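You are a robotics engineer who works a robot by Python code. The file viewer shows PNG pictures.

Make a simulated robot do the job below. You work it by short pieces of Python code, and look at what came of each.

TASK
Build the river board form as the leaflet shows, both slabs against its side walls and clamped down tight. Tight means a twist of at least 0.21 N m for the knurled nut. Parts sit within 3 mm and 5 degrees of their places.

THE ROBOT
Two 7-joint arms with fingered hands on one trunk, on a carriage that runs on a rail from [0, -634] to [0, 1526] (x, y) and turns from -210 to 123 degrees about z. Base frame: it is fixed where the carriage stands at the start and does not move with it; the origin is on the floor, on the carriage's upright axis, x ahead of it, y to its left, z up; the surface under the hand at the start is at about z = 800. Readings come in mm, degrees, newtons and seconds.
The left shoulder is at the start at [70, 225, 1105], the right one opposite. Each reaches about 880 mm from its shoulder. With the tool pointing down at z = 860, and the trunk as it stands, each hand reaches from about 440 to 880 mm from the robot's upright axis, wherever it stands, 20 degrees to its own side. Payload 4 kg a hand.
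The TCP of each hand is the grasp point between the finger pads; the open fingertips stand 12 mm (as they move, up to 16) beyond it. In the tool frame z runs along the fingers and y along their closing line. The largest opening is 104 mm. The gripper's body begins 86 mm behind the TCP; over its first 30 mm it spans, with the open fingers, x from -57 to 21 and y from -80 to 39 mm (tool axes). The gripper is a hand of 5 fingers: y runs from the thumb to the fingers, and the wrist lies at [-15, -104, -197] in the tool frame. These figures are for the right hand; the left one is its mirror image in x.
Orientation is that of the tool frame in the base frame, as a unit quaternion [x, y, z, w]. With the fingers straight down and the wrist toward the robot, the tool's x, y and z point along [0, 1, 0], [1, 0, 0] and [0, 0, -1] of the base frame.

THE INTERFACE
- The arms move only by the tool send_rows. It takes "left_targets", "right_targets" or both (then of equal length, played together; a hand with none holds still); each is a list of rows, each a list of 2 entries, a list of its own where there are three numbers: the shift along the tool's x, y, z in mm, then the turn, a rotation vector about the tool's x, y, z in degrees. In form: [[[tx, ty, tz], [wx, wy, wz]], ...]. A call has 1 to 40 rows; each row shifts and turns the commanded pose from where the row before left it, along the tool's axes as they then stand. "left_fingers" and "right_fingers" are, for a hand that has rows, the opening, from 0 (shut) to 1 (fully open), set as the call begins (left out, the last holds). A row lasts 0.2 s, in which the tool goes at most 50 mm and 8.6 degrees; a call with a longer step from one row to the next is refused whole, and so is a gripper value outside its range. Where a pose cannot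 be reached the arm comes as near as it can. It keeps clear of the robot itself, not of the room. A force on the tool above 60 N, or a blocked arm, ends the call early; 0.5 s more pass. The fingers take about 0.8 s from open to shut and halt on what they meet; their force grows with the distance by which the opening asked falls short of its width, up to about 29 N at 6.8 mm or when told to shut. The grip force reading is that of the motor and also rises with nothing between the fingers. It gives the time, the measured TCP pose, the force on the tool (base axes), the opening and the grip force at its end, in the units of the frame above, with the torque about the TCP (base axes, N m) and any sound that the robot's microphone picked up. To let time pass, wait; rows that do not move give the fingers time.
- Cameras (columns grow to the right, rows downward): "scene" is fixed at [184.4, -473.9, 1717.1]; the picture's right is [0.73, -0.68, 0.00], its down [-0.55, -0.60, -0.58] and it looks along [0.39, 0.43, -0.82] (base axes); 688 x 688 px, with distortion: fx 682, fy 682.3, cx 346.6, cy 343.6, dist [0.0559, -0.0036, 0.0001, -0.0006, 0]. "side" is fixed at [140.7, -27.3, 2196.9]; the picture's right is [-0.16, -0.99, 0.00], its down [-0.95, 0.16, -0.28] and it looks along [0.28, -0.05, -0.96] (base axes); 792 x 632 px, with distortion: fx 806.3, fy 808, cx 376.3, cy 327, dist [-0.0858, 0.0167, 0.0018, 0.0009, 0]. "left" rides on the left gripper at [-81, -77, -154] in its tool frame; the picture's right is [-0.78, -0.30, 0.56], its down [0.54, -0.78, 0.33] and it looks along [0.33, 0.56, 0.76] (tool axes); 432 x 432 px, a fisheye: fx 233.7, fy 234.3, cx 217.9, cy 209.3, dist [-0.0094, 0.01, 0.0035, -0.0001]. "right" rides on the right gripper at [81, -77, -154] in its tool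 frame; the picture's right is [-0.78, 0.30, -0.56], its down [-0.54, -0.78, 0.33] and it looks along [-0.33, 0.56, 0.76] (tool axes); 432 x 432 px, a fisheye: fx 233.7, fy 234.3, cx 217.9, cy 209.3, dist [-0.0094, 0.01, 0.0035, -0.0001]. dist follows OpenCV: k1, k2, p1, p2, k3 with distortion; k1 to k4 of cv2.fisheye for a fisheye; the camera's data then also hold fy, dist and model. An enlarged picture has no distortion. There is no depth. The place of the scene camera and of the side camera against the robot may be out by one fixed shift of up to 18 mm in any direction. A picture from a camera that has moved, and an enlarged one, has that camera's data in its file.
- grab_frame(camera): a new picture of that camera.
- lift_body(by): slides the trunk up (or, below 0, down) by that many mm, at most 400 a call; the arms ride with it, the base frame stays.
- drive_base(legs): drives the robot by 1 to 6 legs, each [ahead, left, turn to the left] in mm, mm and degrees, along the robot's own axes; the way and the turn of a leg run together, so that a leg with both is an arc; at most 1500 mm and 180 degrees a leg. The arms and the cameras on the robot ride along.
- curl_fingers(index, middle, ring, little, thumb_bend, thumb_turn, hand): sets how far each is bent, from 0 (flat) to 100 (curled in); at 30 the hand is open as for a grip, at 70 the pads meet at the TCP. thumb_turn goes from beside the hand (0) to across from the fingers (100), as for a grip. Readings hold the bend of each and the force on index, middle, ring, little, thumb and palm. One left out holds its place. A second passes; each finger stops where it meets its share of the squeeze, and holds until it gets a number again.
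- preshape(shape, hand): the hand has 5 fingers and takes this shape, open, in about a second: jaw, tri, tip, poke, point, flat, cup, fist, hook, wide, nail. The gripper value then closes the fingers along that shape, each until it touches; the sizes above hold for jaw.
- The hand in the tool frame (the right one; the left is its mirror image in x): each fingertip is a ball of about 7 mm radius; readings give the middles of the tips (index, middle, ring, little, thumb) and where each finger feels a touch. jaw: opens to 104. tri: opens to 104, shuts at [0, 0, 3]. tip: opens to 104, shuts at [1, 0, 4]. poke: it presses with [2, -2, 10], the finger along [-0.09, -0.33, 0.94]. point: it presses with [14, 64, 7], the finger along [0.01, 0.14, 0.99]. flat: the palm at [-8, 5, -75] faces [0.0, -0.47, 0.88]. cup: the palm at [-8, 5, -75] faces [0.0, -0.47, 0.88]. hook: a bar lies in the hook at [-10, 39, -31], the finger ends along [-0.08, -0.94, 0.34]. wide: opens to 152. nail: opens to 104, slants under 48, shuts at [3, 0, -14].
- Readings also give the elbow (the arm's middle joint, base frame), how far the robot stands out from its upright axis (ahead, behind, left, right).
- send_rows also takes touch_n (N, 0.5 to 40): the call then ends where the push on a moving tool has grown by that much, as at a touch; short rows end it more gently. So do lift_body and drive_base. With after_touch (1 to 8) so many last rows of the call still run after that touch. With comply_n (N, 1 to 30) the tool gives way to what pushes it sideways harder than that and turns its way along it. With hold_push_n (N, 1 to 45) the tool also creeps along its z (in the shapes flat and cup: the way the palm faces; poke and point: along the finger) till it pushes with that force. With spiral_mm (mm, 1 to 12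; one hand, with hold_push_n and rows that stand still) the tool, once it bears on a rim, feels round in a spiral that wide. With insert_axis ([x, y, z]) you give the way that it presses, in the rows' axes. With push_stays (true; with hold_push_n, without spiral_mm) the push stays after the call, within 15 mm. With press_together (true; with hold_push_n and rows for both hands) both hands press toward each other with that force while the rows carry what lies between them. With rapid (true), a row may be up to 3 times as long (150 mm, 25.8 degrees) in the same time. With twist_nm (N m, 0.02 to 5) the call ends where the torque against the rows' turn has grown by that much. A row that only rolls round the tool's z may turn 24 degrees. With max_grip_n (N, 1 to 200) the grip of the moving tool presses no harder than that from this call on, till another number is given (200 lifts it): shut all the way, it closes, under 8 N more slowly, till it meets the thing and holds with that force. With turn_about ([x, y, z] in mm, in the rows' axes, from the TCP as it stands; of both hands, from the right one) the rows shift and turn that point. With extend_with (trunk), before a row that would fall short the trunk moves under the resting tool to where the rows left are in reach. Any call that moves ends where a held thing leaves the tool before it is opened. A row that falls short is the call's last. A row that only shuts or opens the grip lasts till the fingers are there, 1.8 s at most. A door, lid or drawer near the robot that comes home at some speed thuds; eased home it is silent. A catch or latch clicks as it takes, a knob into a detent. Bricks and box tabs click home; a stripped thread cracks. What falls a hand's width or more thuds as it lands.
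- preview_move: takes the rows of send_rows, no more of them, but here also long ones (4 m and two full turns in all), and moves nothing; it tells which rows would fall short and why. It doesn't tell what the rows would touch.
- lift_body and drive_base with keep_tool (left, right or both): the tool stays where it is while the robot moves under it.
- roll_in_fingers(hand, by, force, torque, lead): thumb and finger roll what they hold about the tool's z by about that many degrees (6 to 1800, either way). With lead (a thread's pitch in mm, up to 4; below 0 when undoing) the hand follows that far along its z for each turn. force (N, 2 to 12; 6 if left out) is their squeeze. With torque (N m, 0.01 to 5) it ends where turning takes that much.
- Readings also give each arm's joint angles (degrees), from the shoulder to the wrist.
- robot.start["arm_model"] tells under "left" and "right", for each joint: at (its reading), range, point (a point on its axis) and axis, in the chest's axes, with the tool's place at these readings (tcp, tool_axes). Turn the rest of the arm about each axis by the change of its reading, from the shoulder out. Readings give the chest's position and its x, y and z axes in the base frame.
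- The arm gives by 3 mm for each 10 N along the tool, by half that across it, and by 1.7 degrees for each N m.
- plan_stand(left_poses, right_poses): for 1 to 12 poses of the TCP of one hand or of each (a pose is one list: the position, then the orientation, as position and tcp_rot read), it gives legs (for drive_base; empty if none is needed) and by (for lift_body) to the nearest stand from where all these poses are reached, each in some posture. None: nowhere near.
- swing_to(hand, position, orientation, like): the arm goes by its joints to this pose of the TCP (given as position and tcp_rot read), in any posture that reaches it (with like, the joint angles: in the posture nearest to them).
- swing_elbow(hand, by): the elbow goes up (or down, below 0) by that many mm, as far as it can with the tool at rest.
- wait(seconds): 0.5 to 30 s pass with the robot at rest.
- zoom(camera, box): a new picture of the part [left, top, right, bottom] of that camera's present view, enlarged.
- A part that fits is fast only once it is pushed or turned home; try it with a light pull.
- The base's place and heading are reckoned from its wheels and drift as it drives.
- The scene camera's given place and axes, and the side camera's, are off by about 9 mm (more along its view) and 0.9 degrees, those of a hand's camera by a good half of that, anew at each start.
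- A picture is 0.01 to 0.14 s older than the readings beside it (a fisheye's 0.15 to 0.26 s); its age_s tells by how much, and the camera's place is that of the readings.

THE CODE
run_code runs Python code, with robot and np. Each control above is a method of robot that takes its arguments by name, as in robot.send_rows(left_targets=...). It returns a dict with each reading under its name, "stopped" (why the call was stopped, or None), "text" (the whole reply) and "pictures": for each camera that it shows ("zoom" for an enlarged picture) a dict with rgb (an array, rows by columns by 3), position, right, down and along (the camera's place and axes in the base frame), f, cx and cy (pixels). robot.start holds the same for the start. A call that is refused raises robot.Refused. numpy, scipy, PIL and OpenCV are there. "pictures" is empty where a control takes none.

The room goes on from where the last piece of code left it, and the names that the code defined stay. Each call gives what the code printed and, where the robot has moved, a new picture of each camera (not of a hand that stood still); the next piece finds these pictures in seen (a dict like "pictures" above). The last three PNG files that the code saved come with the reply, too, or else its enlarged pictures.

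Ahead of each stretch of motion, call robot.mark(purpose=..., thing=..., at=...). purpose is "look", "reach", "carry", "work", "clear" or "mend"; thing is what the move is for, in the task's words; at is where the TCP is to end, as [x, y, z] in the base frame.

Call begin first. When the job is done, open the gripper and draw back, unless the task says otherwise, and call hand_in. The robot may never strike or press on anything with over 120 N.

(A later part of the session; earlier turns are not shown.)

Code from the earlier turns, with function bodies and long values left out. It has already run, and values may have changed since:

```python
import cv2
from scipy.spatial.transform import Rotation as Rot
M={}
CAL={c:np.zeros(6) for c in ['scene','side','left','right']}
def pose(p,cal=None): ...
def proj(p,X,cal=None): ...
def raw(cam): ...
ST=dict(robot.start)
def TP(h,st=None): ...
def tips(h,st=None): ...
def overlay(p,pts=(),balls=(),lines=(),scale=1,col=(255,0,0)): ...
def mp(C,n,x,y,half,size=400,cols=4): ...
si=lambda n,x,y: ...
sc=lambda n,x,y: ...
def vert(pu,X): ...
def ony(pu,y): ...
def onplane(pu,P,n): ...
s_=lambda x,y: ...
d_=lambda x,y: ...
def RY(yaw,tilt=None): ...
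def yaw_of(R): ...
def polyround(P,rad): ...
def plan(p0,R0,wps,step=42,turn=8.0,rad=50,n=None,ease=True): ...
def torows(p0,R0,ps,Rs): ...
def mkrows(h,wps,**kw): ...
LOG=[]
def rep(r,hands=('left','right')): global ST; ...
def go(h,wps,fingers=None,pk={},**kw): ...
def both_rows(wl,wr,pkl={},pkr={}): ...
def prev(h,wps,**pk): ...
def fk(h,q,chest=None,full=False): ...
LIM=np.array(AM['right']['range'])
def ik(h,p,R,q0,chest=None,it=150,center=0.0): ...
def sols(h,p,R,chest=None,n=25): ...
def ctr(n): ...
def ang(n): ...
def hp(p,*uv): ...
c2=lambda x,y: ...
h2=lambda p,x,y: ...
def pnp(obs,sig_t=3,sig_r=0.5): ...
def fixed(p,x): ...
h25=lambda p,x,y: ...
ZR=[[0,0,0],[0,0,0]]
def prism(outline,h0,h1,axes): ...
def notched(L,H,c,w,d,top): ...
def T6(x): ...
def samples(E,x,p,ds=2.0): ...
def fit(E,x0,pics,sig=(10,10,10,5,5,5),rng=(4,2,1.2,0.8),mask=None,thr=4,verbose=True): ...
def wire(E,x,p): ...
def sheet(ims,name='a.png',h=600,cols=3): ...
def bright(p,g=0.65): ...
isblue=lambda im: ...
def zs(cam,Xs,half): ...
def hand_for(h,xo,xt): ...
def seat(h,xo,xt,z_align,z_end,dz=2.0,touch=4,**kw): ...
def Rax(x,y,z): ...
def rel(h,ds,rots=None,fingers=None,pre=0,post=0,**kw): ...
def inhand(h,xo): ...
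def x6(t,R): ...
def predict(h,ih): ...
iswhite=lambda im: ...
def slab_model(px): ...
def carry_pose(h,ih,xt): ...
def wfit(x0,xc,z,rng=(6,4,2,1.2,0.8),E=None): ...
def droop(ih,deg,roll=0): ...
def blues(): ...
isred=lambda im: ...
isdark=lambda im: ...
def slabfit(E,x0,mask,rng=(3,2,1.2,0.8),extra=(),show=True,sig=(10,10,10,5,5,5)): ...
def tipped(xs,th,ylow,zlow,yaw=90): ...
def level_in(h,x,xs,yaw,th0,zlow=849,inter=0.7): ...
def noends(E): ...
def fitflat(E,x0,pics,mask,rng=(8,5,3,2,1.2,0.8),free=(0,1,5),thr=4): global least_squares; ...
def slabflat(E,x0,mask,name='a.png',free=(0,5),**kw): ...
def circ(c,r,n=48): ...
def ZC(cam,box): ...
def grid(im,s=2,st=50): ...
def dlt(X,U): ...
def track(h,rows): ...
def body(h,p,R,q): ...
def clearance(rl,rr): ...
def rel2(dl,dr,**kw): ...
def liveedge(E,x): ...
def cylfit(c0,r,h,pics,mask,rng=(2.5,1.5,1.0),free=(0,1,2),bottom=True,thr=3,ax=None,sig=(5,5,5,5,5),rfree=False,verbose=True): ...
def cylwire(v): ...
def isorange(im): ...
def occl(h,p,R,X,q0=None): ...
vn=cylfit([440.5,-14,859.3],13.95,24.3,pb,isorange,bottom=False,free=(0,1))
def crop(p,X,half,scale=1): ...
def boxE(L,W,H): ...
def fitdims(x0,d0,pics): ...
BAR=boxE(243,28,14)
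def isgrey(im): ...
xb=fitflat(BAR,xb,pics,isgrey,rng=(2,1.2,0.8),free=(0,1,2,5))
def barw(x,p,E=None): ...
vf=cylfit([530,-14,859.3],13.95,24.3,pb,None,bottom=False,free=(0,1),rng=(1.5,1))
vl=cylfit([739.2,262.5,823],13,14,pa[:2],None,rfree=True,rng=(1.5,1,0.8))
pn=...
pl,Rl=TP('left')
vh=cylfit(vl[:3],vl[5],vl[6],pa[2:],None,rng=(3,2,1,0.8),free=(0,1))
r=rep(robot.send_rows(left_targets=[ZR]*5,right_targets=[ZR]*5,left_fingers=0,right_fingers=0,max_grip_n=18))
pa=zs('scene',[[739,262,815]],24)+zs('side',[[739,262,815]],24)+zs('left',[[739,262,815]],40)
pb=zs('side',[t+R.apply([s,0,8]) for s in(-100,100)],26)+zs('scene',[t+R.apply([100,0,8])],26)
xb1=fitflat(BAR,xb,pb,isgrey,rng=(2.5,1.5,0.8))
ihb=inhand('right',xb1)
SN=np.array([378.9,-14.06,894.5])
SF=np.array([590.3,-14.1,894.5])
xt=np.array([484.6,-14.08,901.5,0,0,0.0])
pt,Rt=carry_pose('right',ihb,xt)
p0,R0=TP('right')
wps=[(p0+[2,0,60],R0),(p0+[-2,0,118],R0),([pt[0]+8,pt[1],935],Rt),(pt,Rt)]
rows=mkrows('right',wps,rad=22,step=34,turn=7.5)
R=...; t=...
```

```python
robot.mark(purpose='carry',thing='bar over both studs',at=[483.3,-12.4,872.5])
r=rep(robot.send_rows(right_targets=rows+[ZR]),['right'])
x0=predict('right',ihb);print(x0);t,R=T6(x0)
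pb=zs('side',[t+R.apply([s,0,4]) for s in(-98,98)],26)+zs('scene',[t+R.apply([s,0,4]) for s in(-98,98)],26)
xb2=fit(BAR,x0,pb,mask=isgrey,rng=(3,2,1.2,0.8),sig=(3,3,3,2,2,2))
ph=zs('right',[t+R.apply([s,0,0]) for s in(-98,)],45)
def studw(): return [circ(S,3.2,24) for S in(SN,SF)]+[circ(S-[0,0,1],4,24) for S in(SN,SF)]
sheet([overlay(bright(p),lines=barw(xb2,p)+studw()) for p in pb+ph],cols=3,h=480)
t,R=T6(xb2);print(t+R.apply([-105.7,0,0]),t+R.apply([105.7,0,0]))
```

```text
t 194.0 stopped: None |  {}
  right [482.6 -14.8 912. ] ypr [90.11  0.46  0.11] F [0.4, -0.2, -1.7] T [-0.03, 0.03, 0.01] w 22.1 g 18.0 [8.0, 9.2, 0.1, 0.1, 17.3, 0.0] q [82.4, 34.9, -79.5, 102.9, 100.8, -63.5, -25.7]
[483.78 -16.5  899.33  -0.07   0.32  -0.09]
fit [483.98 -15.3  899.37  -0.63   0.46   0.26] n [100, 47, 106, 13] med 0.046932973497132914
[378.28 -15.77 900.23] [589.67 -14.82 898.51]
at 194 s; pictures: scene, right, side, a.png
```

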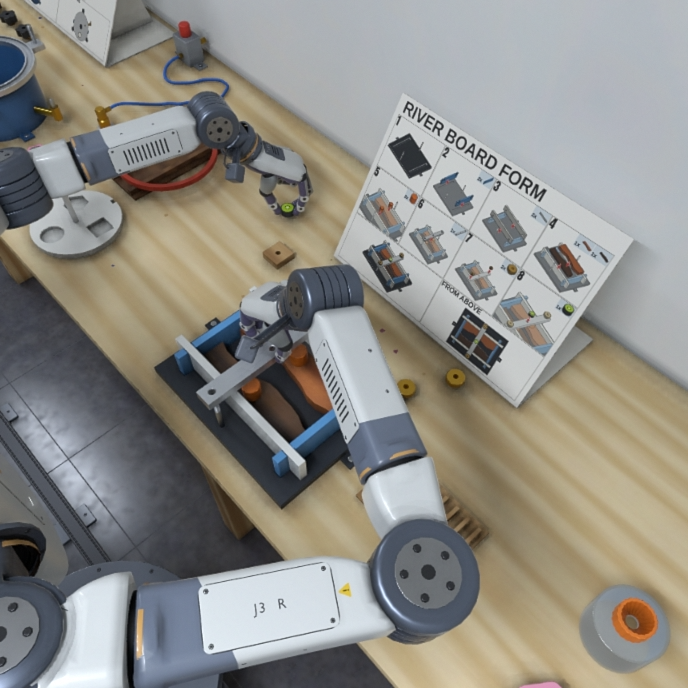

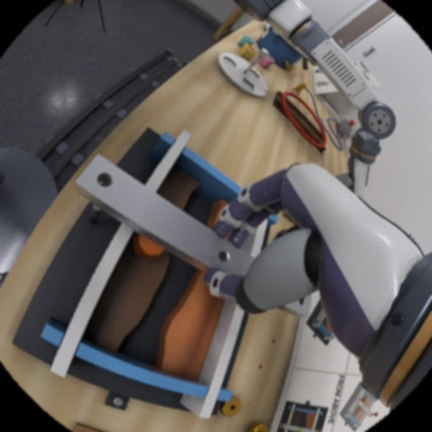

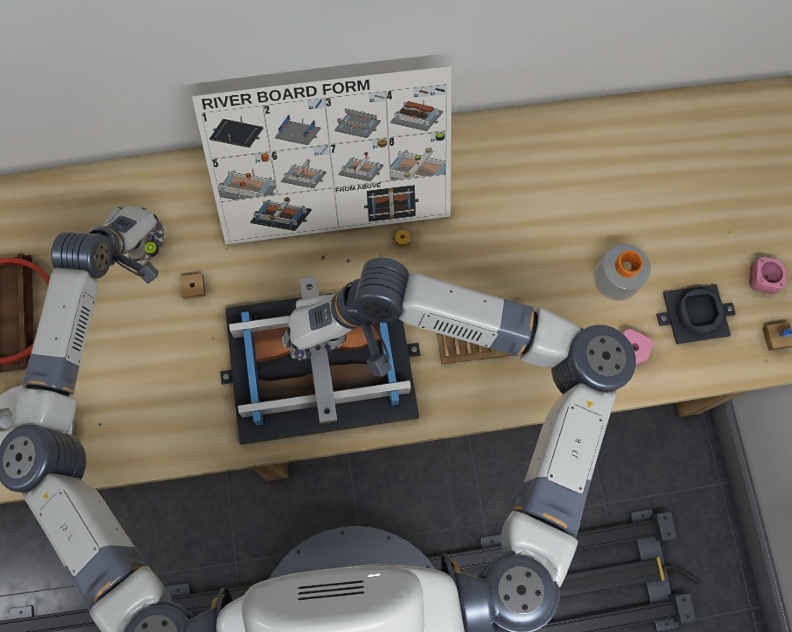

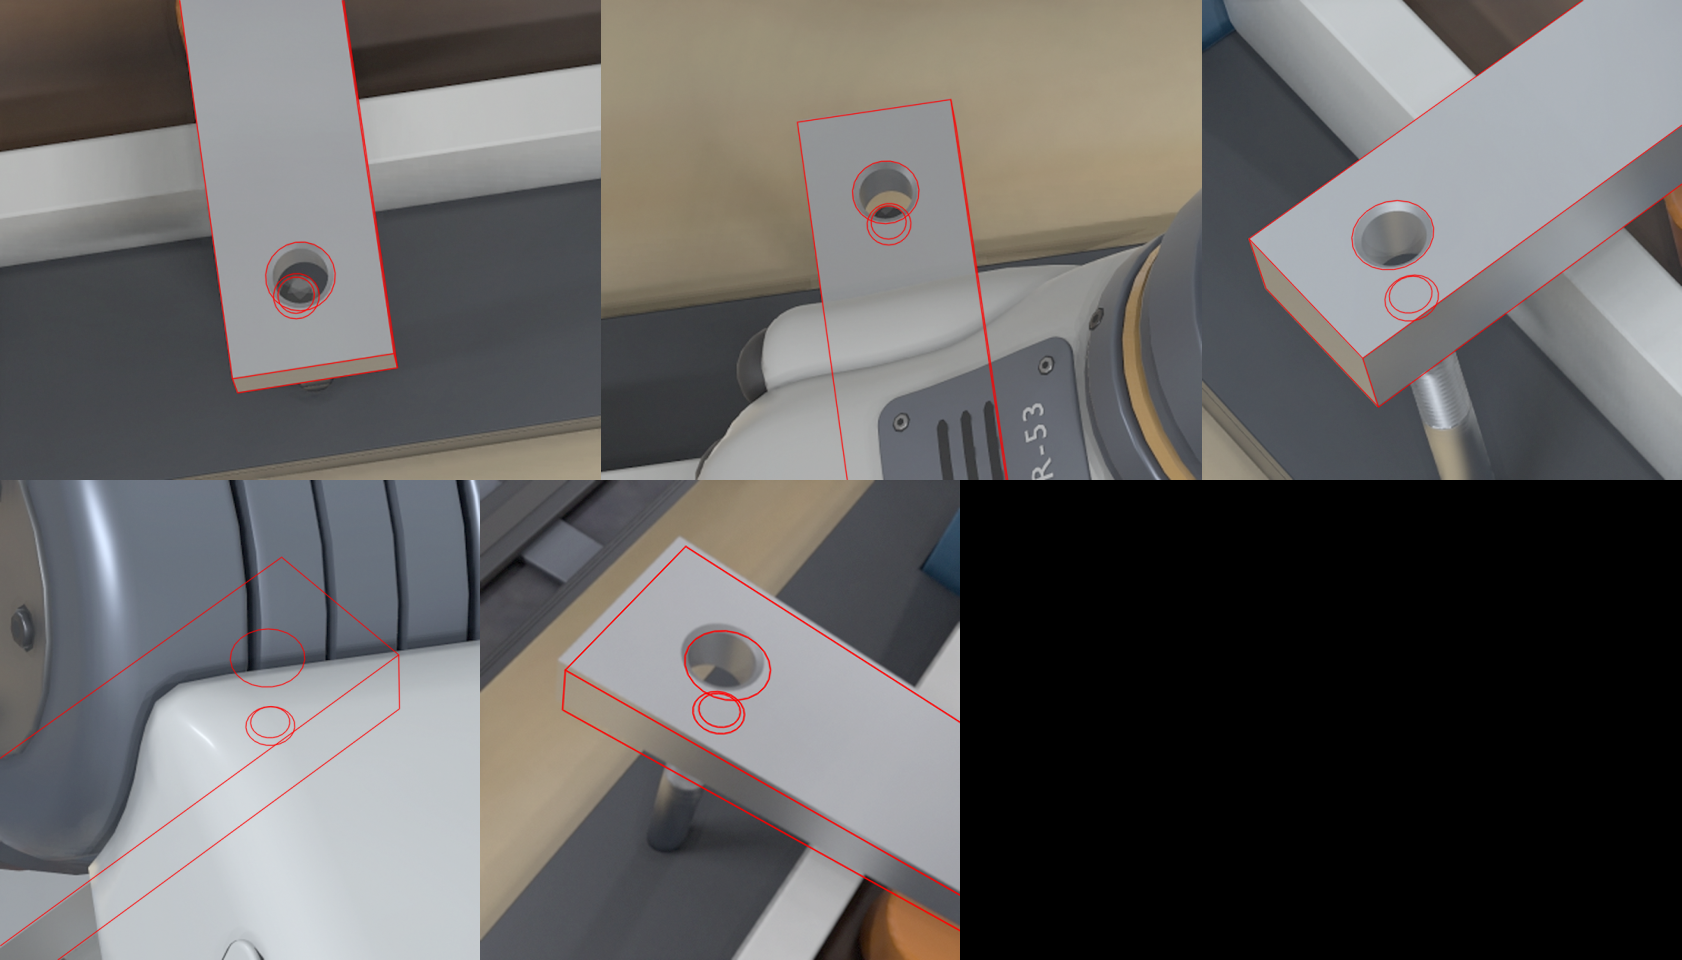

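```python
p0,R0=TP('right');p1,R1=hand_for('right',xb2,[484.6,-14.08,897.8,0,0,0])
zs_=[0,0.5,2,4,6,9,13,17,21,25,29,33,36,38,40,41.5]
rows=torows(p0,R0,[p1-[0,0,z] for z in zs_],[R1]*len(zs_))
r=rep(robot.send_rows(right_targets=rows,touch_n=4.5),['right'])
ihb2=(R0.inv().apply(T6(xb2)[0]-p0),R0.inv()*T6(xb2)[1])
x0=predict('right',ihb2);print(x0);t,R=T6(x0)
pb=zs('side',[t+R.apply([s,0,4]) for s in(-98,98)],26)+zs('scene',[t+R.apply([s,0,4]) for s in(-98,)],26)
xb3=fit(BAR,x0,pb,mask=isgrey,rng=(3,2,1.2,0.8),sig=(3,3,3,2,2,2))
sheet([overlay(bright(p),lines=barw(xb3,p)+studw()) for p in pb],cols=3,h=480)
t,R=T6(xb3);print(t+R.apply([-105.7,0,0]),t+R.apply([105.7,0,0]))
```

```text
t 197.8 stopped: stopped in row 16 (right hand): the force on the tool changed by as much as was asked; the commanded pose now lies on the row's line, as far along as the tool got |  {}
  right [484.8 -13.5 875. ] ypr [90.11  0.    0.69] F [0.0, -0.3, -3.0] T [0.02, -0.02, -0.03] w 22.4 g 17.7 [8.4, 9.0, 0.0, 0.0, 17.2, 0.0] q [78.4, 35.2, -81.5, 102.9, 97.5, -59.6, -27.5]
[486.28 -13.87 862.38  -0.06   0.     0.26]
fit [484.61 -13.87 861.06  -0.06  -0.48   0.38] n [86, 49, 99] med 0.026327274262947863
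[378.92 -14.57 860.17] [590.3  -13.17 861.96]
at 198 s; pictures: scene, right, side, a.png
```

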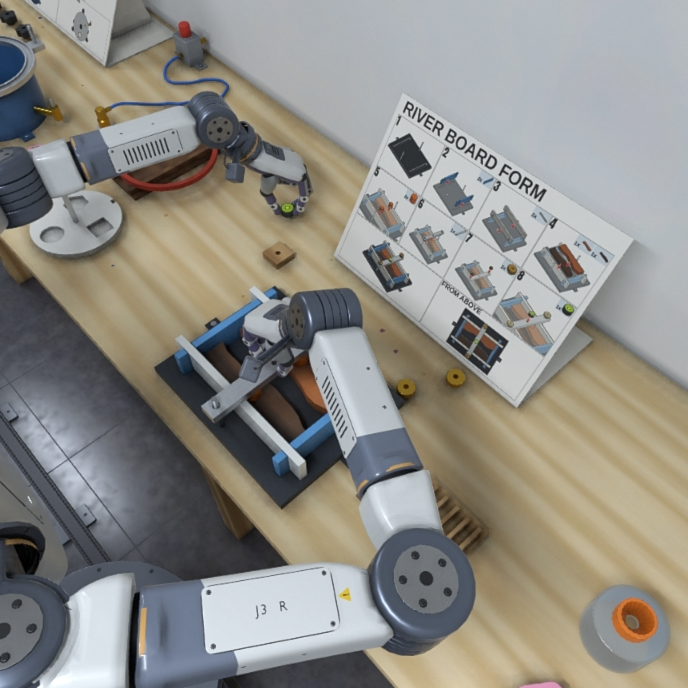

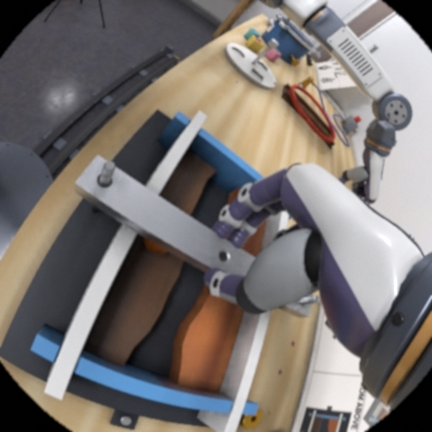

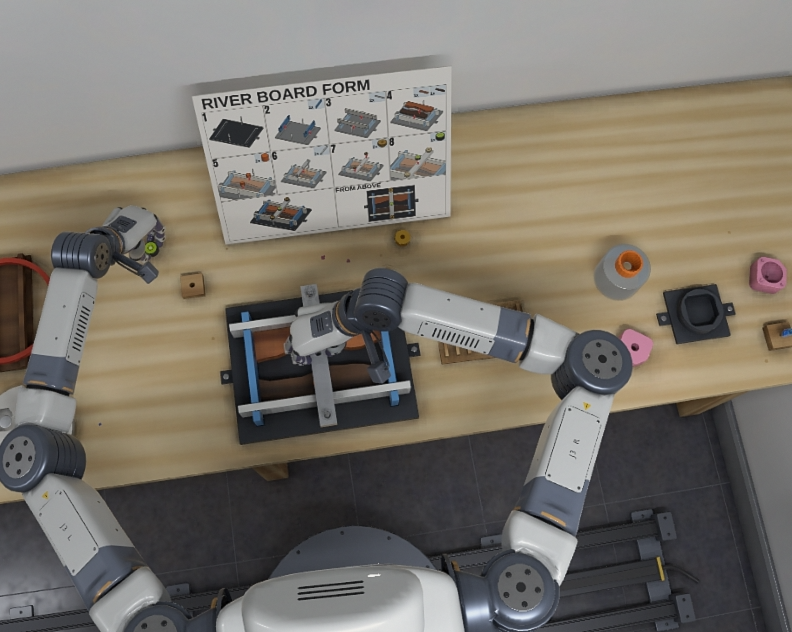

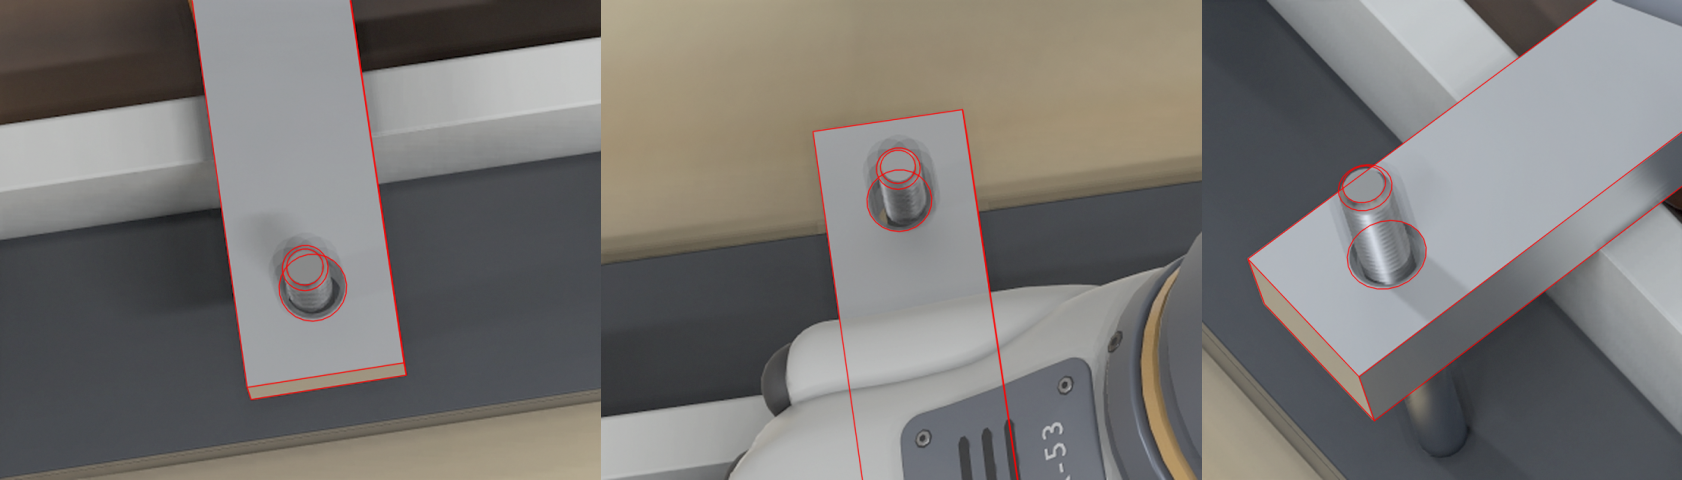

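```python
def isbrass(im):
    hsv=cv2.cvtColor(im,cv2.COLOR_RGB2HSV);return (hsv[...,0]>=15)&(hsv[...,0]<=28)&(hsv[...,1]>140)&(hsv[...,2]>50)
def holec(p,X,rmm=6.5):
    """centre of the dark bore in the top face"""
    u=proj(p,np.array(X,float));ppm=p['f']/((np.array(X)-pose(p)[0])@pose(p)[1][:,2])
    return u,ppm
p1=[crop(M['scene0'],[624.3,-153.9,812],80,2),crop(M['side0'],[624.3,-153.9,812],80,2)]
p2=zs('scene',[[693.3,-193.4,812]],16)+zs('side',[[693.3,-193.4,812]],16)
n1=cylfit([624.3,-153.9,819],14.7,11,p1,isbrass,rfree=True,rng=(2,1.5,1));n2=cylfit([693.3,-193.4,819],14.7,11,p2,isbrass,rfree=True,rng=(2,1.5,1))
def nutw(v): 
    R=Rot.from_rotvec(np.radians([v[3],v[4],0]));return cylwire(v)+[R.apply(circ([0,0,0.7],4.3))+v[:3],R.apply(circ([0,0,-18],9))+v[:3]]
sheet([overlay(bright(p),lines=nutw(n1)) for p in p1+[pn[3]]]+[overlay(bright(p),lines=nutw(n2)) for p in p2],cols=3,h=480)
q0=ST['right_joint angles']
for nm,P in(('near',[379,-14,900]),('far',[590,-14,900]),('nut1',[624,-154,817]),('nut2',[693,-193,817])):
    for yw in(0,30,60,90,120,150):
        q,e=ik('right',np.array(P,float),RY(yw),q0,center=0.3);print(nm,yw,q.round(),round(e,1),np.minimum(q-LIM[:,0],LIM[:,1]-q).min().round())
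```

```text
cyl [ 624.24 -153.93  818.33    0.      0.     14.85    9.8 ] n [52, 54] med 0.12489195171947025
cyl [ 693.29 -193.41  818.29    0.      0.     14.91    9.59] n [63, 64] med 0.12110669093637726
near 0 [ 106.   18. -105.  136.   61.  -90.  121.] 0.0 8.0
near 30 [ 91.  33. -93. 139.  52. -80.  81.] 0.0 5.0
near 60 [ 78.  40. -80. 135.  64. -67.  36.] 0.0 9.0
near 90 [ 73.  40. -73. 125.  87. -65.  -8.] 0.0 19.0
near 120 [ 74.  34. -73. 114. 106. -75. -44.] 0.0 30.0
near 150 [ 80.  26. -80. 103. 118. -87. -73.] 0.0 28.0
far 0 [ 90.  22. -92.  99.  53. -81.  80.] 0.0 34.0
far 30 [ 80.  28. -79.  99.  59. -69.  42.] 0.0 45.0
far 60 [ 75.  28. -71.  90.  78. -65.  -2.] 0.0 50.0
far 90 [ 75.  23. -67.  76.  97. -75. -42.] 0.0 40.0
far 120 [ 80.  14. -72.  57. 110. -90. -77.] 0.0 25.0
far 150 [  86.    1.  -80.   35.  114. -108. -110.] 0.0 7.0
nut1 0 [ 68.  39. -76.  98.  42. -72.  61.] 0.0 43.0
nut1 30 [ 63.  42. -67.  94.  59. -60.  20.] 0.0 50.0
nut1 60 [ 61.  39. -60.  82.  83. -63. -27.] 0.0 52.0
nut1 90 [ 66.  32. -61.  65.  98. -78. -65.] 0.0 37.0
nut1 120 [ 75.  22. -71.  45. 107. -95. -98.] 0.0 20.0
nut1 150 [  80.    5.  -78.   17.  102. -111. -135.] 0.0 4.0
nut2 0 [ 68.  36. -71.  81.  45. -66.  47.] 0.0 49.0
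nut2 30 [ 64.  37. -63.  75.  66. -58.   3.] 0.0 57.0
nut2 60 [ 65.  31. -55.  59.  85. -68. -44.] 0.0 47.0
nut2 90 [ 74.  18. -55.  29.  94. -86. -85.] 0.0 27.0
nut2 120 [  82.    5.  -61.    2.   92. -101. -122.] 29.0 0.0
nut2 150 [  84.    2.  -75.    3.   94. -111. -146.] 52.4 1.0
at 198 s; pictures: a.png
```

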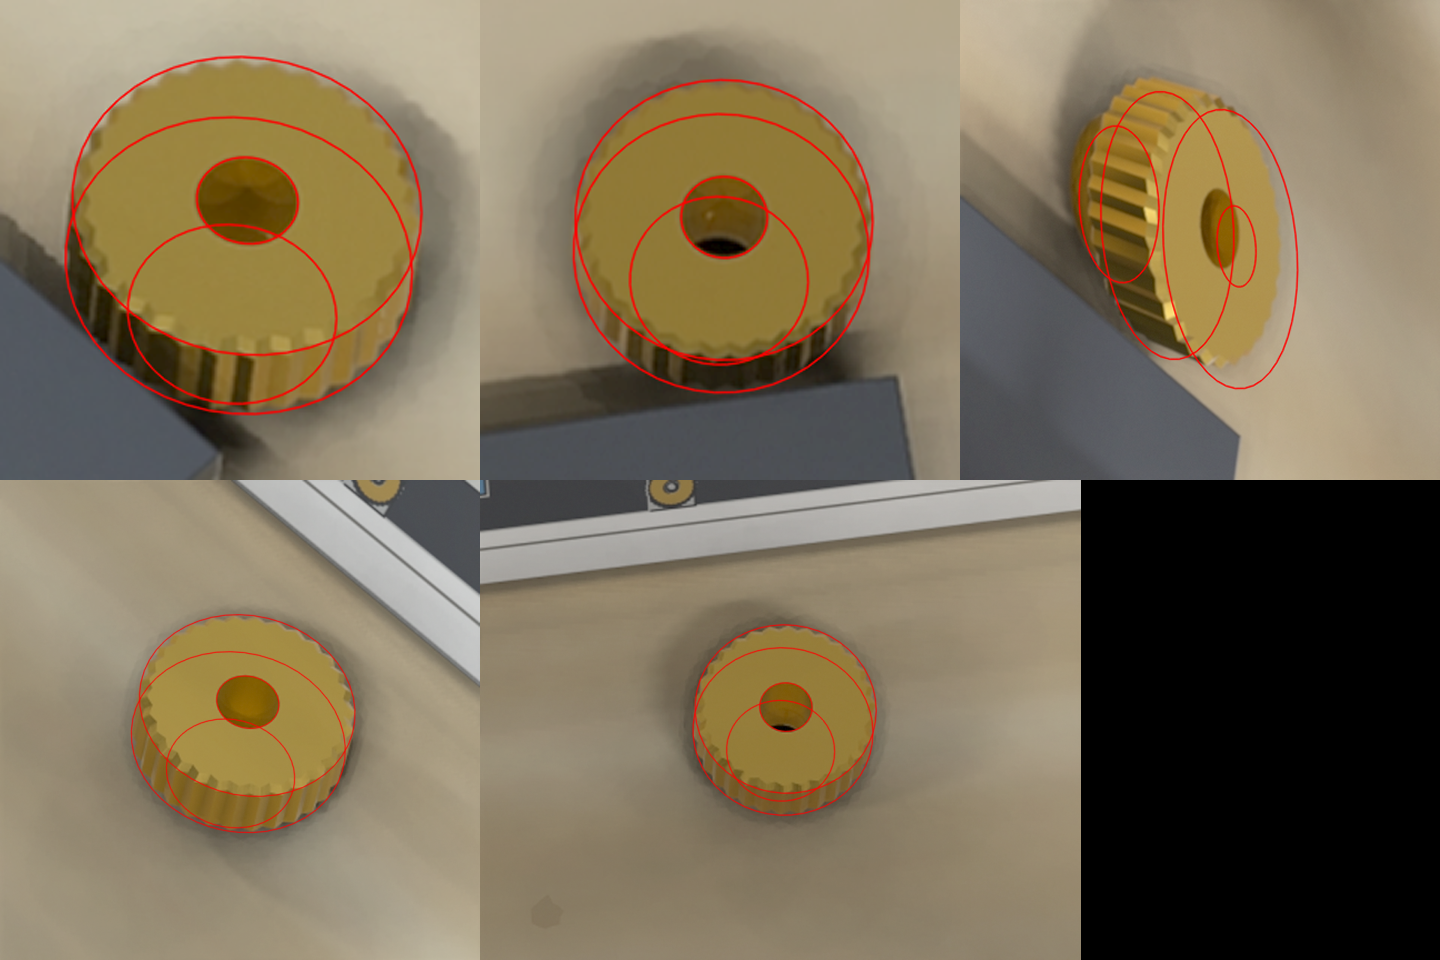

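```python
p0,R0=TP('right');R90=RY(90)
g1=np.array([624.24,-153.93,817.6])-R90.apply([0.5,0,0])
robot.mark(purpose='reach',thing='first knurled nut',at=g1.tolist())
wps=[(p0+[0,0,45],R0),([g1[0]-6,g1[1]+6,910],R90),([g1[0],g1[1],862],R90)]
rows=[ZR]+mkrows('right',wps,rad=28,step=40)
r=rep(robot.send_rows(right_targets=rows,right_fingers=0.40),['right'])
r=rep(robot.preshape(shape='tip',hand='right'),['right']);print(r['right_fingertips'])
print(fk('right',r['right_joint angles'])[0],g1)
t,R=T6(xb3)
pb=zs('side',[t+R.apply([s,0,4]) for s in(-98,98)],26)+zs('scene',[t+R.apply([s,0,4]) for s in(-98,98)],26)
xb4=fit(BAR,xb3,pb,mask=isgrey,rng=(2,1.2,0.8),sig=(3,3,3,2,2,2))
pq=zs('scene',[[441,-14,850],[530,-14,850]],24)
sheet([overlay(bright(p),lines=barw(xb4,p)+studw()) for p in pb]+[overlay(bright(p),lines=cylwire(v)) for p,v in zip(pq,(vn,vf))],cols=3,h=440)
```

```text
t 201.1 stopped: None |  {}
  right [ 624.6 -154.7  862. ] ypr [90.   -0.23 -0.  ] F [-0.6, 0.2, -0.5] T [-0.02, 0.03, 0.03] w 42.6 g 0.2 [0.0, 0.0, 0.1, 0.1, 0.0, 0.0] q [77.8, 35.2, -76.0, 67.4, 110.6, -74.0, -63.2]
t 202.0 stopped: None |  {}
  right [ 624.5 -154.6  862.1] ypr [90.   -0.23 -0.11] F [-0.6, -0.6, 0.1] T [-0.05, 0.01, 0.03] w 98.1 g 0.0 [0.0, 0.0, 0.0, 0.2, 0.1, 0.1] q [77.8, 35.2, -76.0, 67.5, 110.5, -73.9, -63.1]
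[[-0.4, 57.7, 2.9], [-9.1, -4.1, -41.9], [-25.5, -7.2, -55.3], [-35.6, -7.6, -61.8], [0.0, -57.7, 2.0]]
[ 624.07 -153.58  862.61] [ 624.74 -153.93  817.6 ]
fit [484.57 -13.91 860.58  -0.12  -0.15   0.38] n [80, 83, 99, 88] med 0.039818857642820255
at 202 s; pictures: scene, right, side, a.png
```

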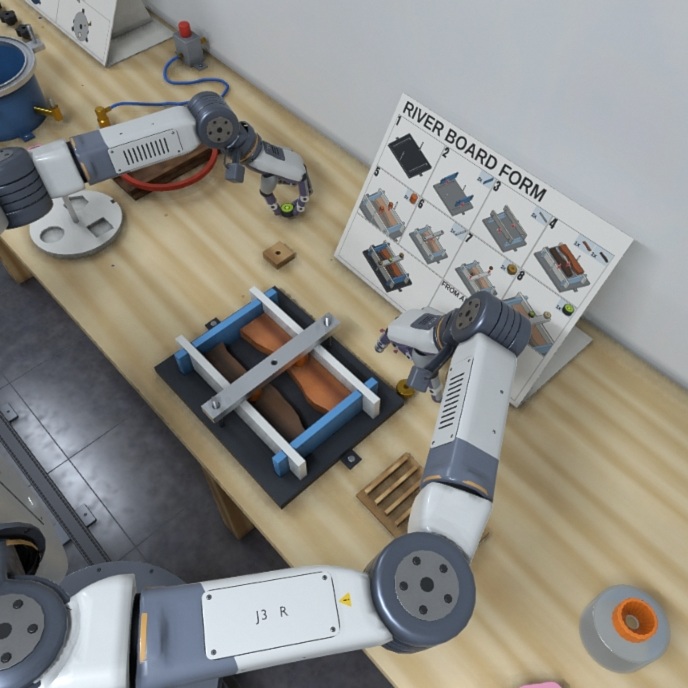

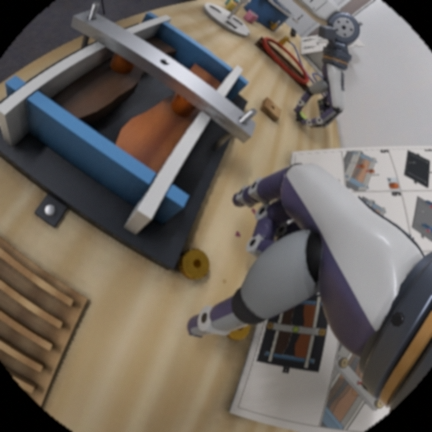

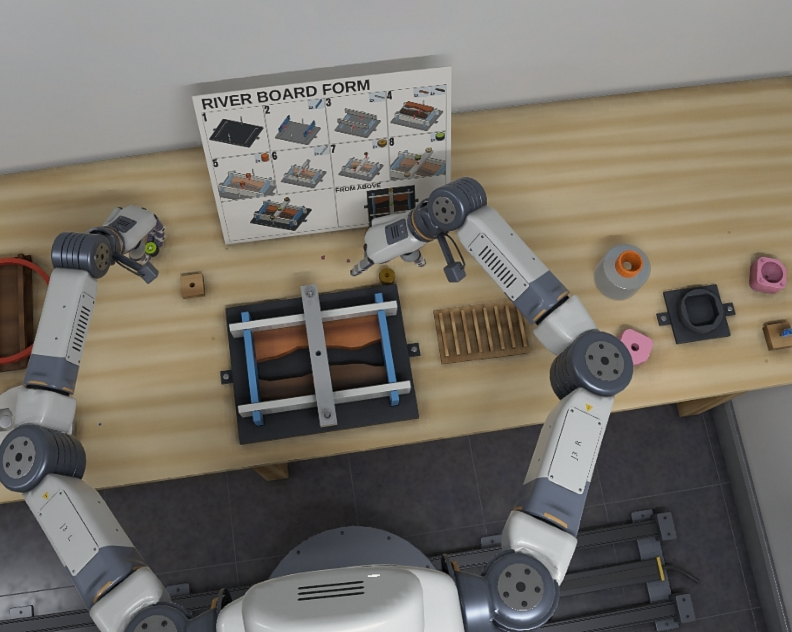

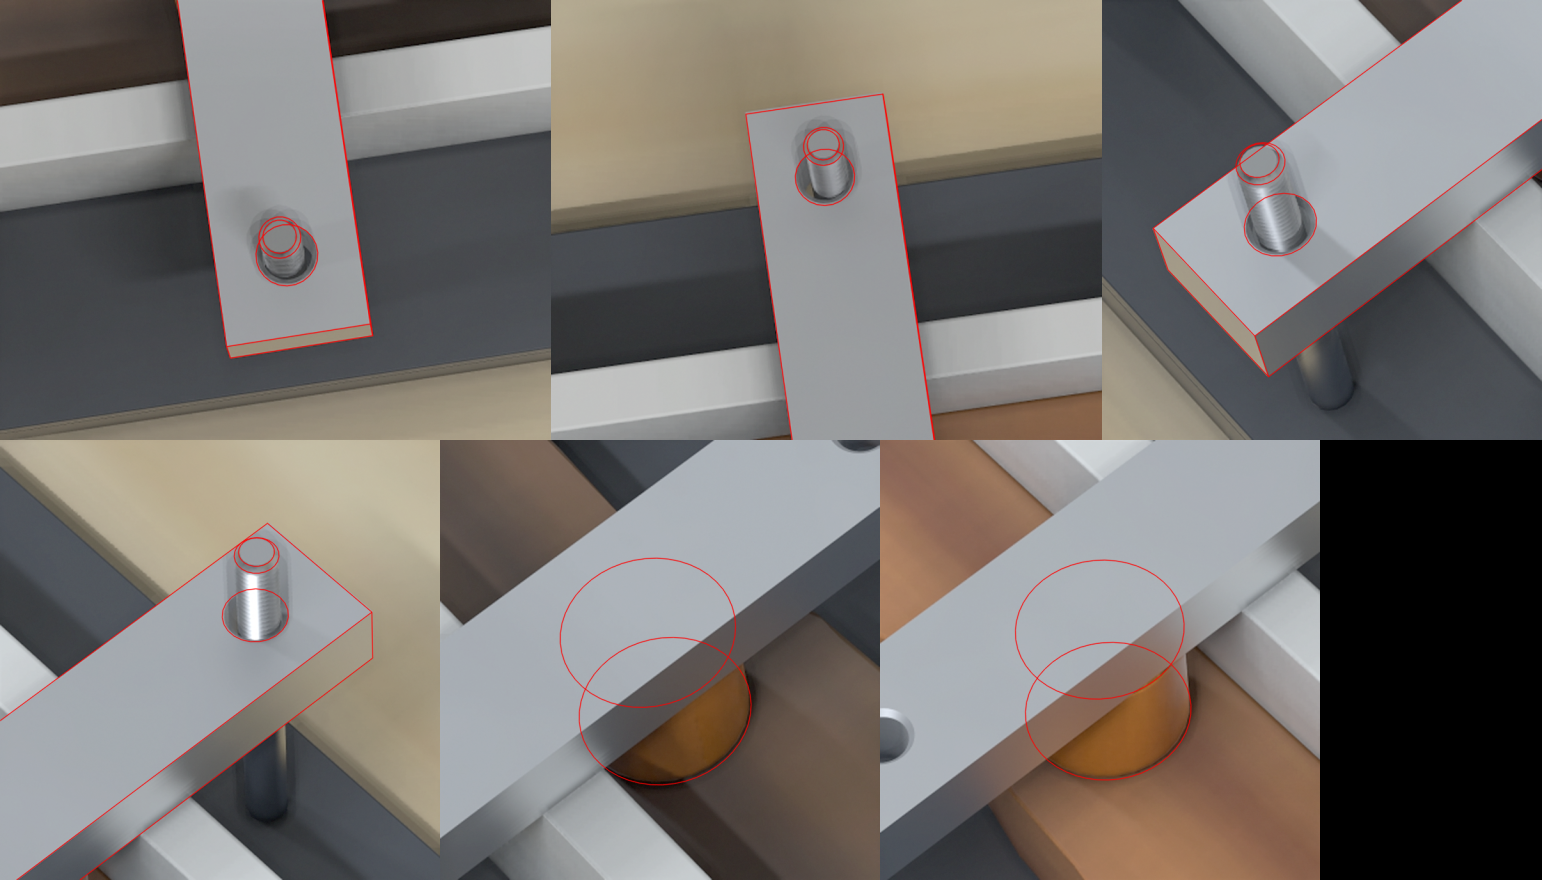

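```python
r=rel('right',[[-0.2,0.2,-4],[-0.3,0.3,-16],[-0.3,0.3,-30],[-0.3,0.3,-40],[-0.3,0.3,-44.6]],fingers=0.40,post=1)
print(r['right_fingertips'],fk('right',r['right_joint angles'])[0])
X=[624.24,-153.93,814]
pa=zs('scene',[X],24)+zs('side',[X],24)+zs('right',[X],40)
nh=cylfit(n1[:3],n1[5],n1[6],pa[2:],isbrass,rng=(3,2,1),free=(0,1));p,R=TP('right');print('nut in tool (hand cam)',R.inv().apply(nh[:3]-p))
sheet([overlay(bright(p),lines=nutw(n1),balls=[(t,7) for t in tips('right')[[0,4]]]) for p in pa],cols=3,h=520)
```

```text
t 203.9 stopped: None |  {}
  right [ 623.3 -153.6  817. ] ypr [90.   -0.23 -0.11] F [-0.2, -0.4, 0.5] T [0.01, -0.01, 0.01] w 41.5 g 0.0 [0.0, 0.0, 0.0, 0.0, 0.0, 0.0] q [73.4, 34.3, -75.9, 65.7, 109.0, -71.1, -66.2]
[[-0.3, 27.1, 4.1], [-8.4, -4.5, -46.2], [-25.5, -7.2, -55.3], [-35.6, -7.6, -61.8], [0.2, -28.5, 2.9]] [ 623.44 -153.53  817.09]
cyl [ 624.01 -153.74  818.33    0.      0.     14.85    9.8 ] n [50] med 0.08160566918627073
nut in tool (hand cam) [-0.72 -0.14 -1.32]
at 204 s; pictures: scene, right, side, a.png
```

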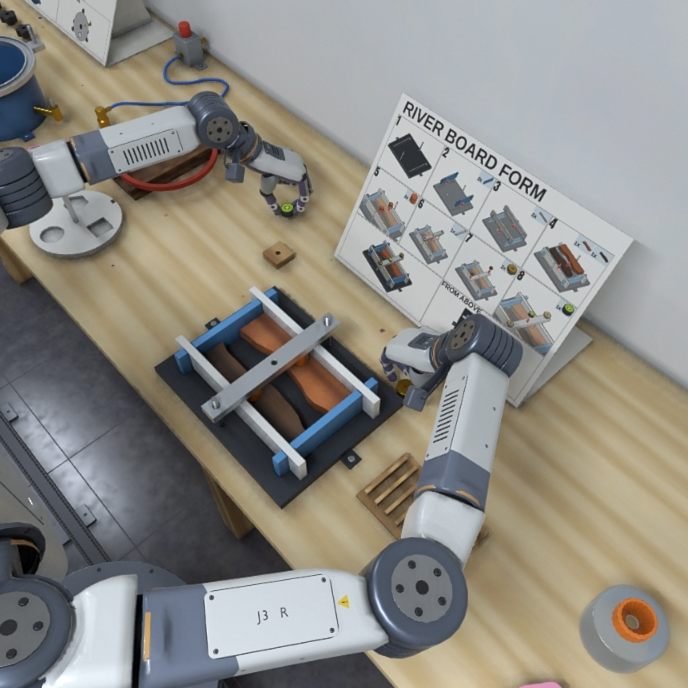

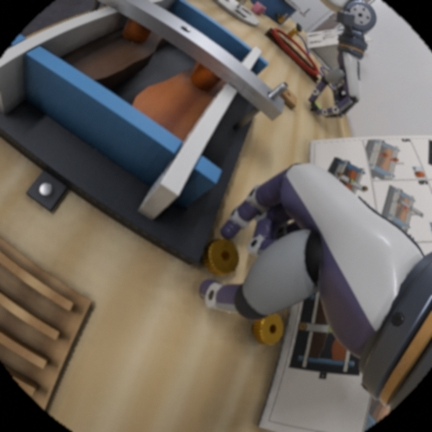

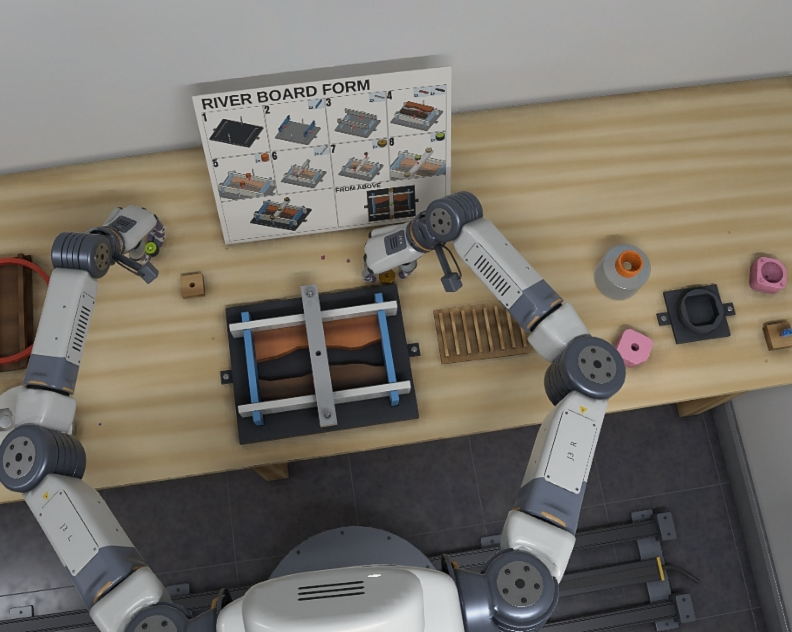

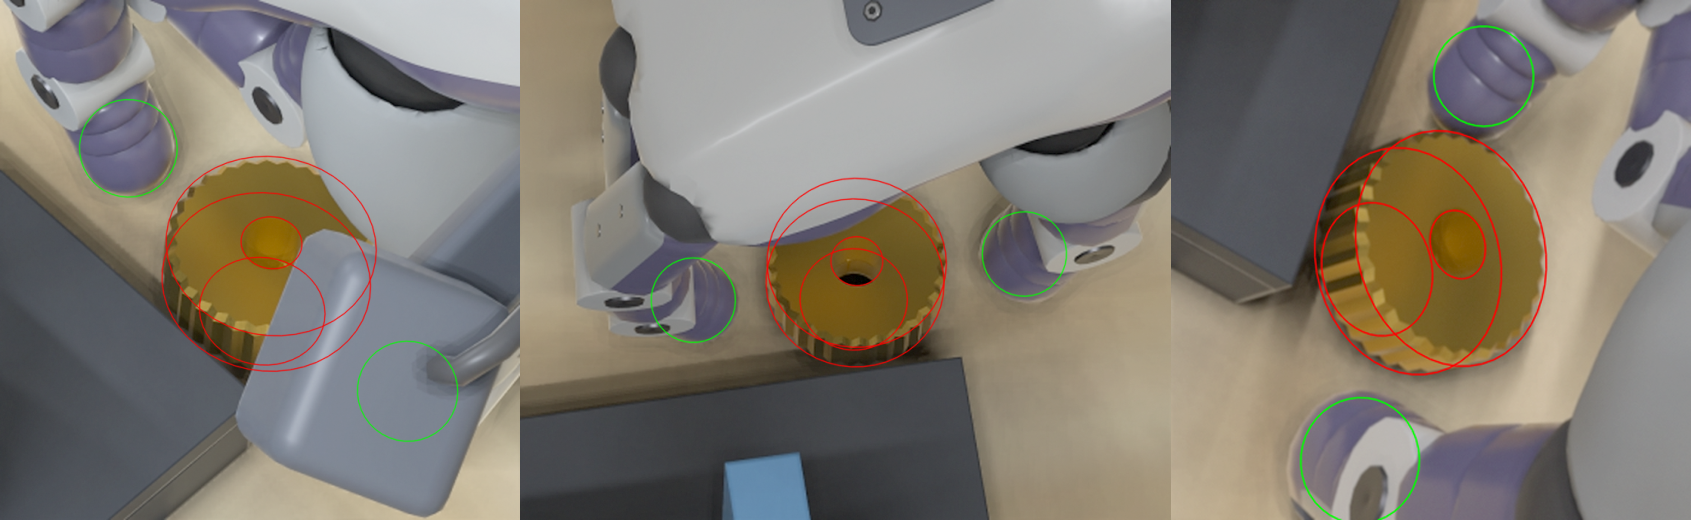

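```python
r=rep(robot.send_rows(right_targets=[[[-0.9,0,0],[0,0,0]]]),['right'])
r=rep(robot.send_rows(right_targets=[ZR]*4,right_fingers=0,max_grip_n=12),['right'])
print(r['right_fingertips'],r.get('right_touch'))
pa=zs('scene',[X],24)+zs('side',[X],24)+zs('right',[X],40)
def nut_in_tool(guess=(0,0,-1.3),tilt=(0,0),free=(0,1,2,3,4),show=None,sig=(2,2,1,4,4)):
    p,R=TP('right');c=p+R.apply(guess);pic=zs('right',[c-[0,0,5]],36)
    v=cylfit(c,14.85,9.8,pic,isbrass,rng=(2,1.2,0.8),free=free,sig=sig,verbose=False,ax=tilt)
    it=R.inv().apply(v[:3]-p);a=Rot.from_rotvec(np.radians([v[3],v[4],0])).apply([0,0,-1.])
    print('nut in tool',it,'axis in tool (deg)',np.degrees(R.inv().apply(a)[:2]),'world',v[:5]);return v,it,pic[0]
v,it0,ph0=nut_in_tool(free=(0,1))
sheet([overlay(bright(p),lines=nutw(n1)) for p in pa[:2]]+[overlay(bright(ph0),lines=nutw(v))],cols=3,h=520)
```

```text
t 204.6 stopped: None |  {}
  right [ 626.3 -152.8  817. ] ypr [90.   -0.23 -0.11] F [-0.1, -0.4, 0.5] T [0.01, 0.04, -0.04] w 41.1 g 0.1 [0.1, 0.0, 0.0, 0.0, 0.0, 0.0] q [73.5, 34.1, -75.9, 65.4, 109.0, -71.2, -66.2]
t 206.8 stopped: None |  {'left_mean force': [0.02, 0.04, 0.13], 'right_mean force': [0.21, -0.14, -0.13]}
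  right [ 626.3 -152.8  816.8] ypr [90.   -0.23 -0.11] F [-0.1, -0.5, -0.3] T [0.04, 0.01, 0.0] w 24.5 g 12.3 [10.5, 0.0, 0.0, 0.1, 10.5, 0.1] q [73.5, 34.1, -75.9, 65.4, 109.0, -71.1, -66.2]
[[0.0, 19.0, 3.9], [-9.7, -3.1, -56.8], [-25.2, -5.6, -64.3], [-36.9, -6.7, -69.7], [0.1, -19.0, 3.9]] [[1.8, 14.8, 3.6], None, None, None, [0.5, -13.7, 2.7]]
nut in tool [ 2.23 -0.44 -1.31] axis in tool (deg) [0.23 0.11] world [ 624.07 -153.23  818.1     0.      0.  ]
at 207 s; pictures: scene, right, side, a.png
```

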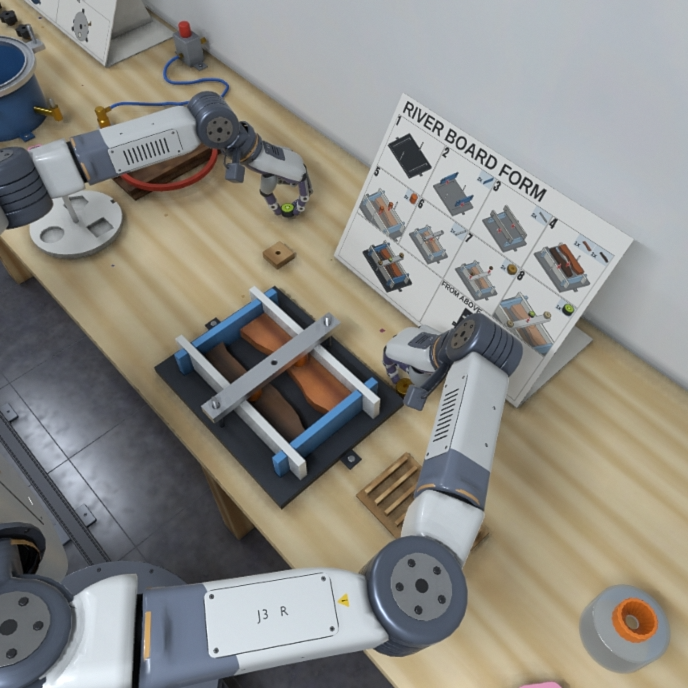

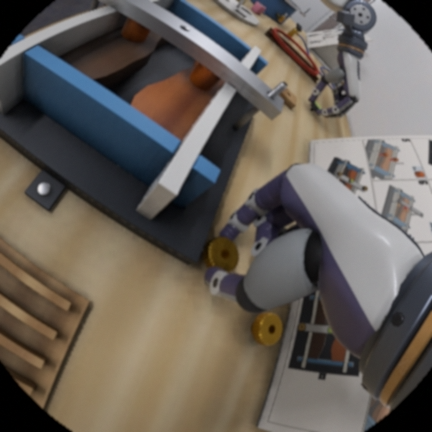

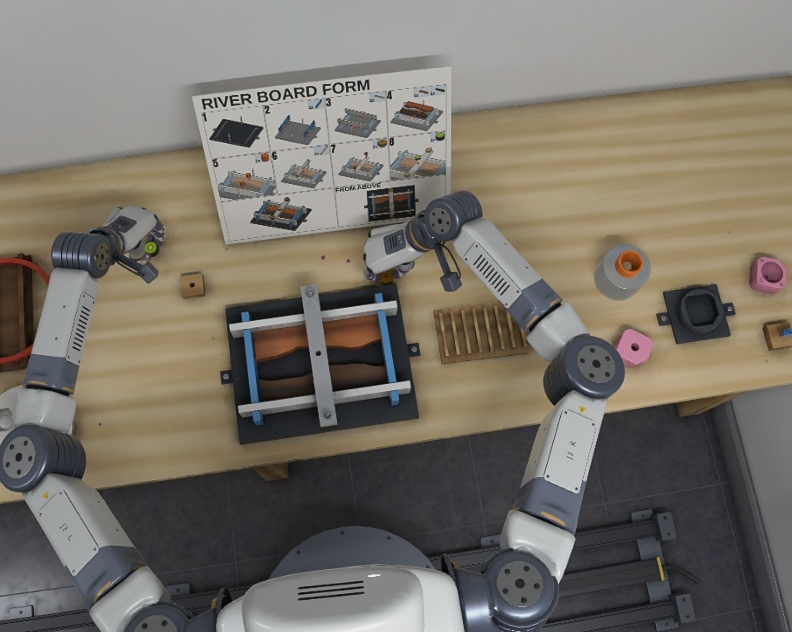

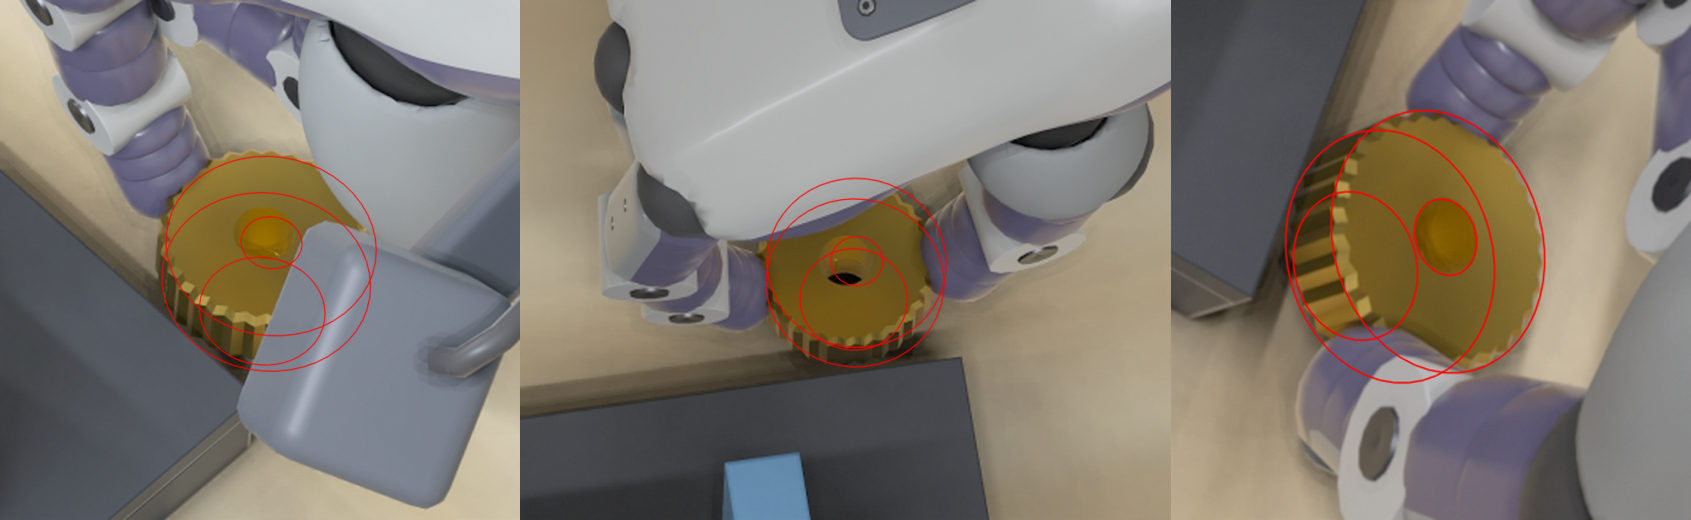

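```python
def campose_tcp(h,pic=None):
    pic=pic or raw(h);s=1 if h=='right' else -1
    p,R=TP(h);return np.array(pic['position'])-R.apply([s*81,-77,-154])
for h in('left','right'):
    pic=raw(h);p,R=TP(h);print(h,p,campose_tcp(h,pic),fk(h,ST[h+'_joint angles'])[0],'cam in tool',R.inv().apply(np.array(pic['position'])-p))
print('start', [ (TP(h,robot.start)[1].inv().apply(np.array(robot.start['pictures'][h]['position'])-TP(h,robot.start)[0])) for h in('left','right')])
for L in LOG[-6:]: print(L['right_position'],fk('right',L['right_joint angles'],L['chest position'])[0])
print(pa[2]['position'],ph0['position'],seen['right']['position'])
print(CAL['right'],CAL['left'])
```

```text
left [739.5 263.2 821.1] [739.22 262.49 821.64] [739.47 263.85 821.92] cam in tool [ -81.76  -76.89 -154.55]
right [ 626.3 -152.8  816.8] [ 624.82 -153.51  817.17] [ 624.84 -152.93  817.65] cam in tool [  82.48  -77.71 -154.38]
start [array([ -82.22,  -74.68, -152.69]), array([  78.8,  -78.7, -155. ])]
[484.8, -13.5, 875.0] [483.57 -12.57 873.53]
[624.6, -154.7, 862.0] [ 623.96 -153.96  862.57]
[624.5, -154.6, 862.1] [ 624.07 -153.58  862.61]
[623.3, -153.6, 817.0] [ 623.44 -153.53  817.09]
[626.3, -152.8, 817.0] [ 624.49 -153.08  817.59]
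[626.3, -152.8, 816.8] [ 624.84 -152.93  817.65]
[ 543.2 -230.2  971. ] [ 543.2 -230.2  971. ] [ 543.2 -230.2  971. ]
[-4.97 -1.33  5.74  0.   -0.   -0.  ] [ 2.54  5.6  -1.69  0.01  0.01 -0.  ]
at 207 s; pictures: none, as the robot has not moved
```

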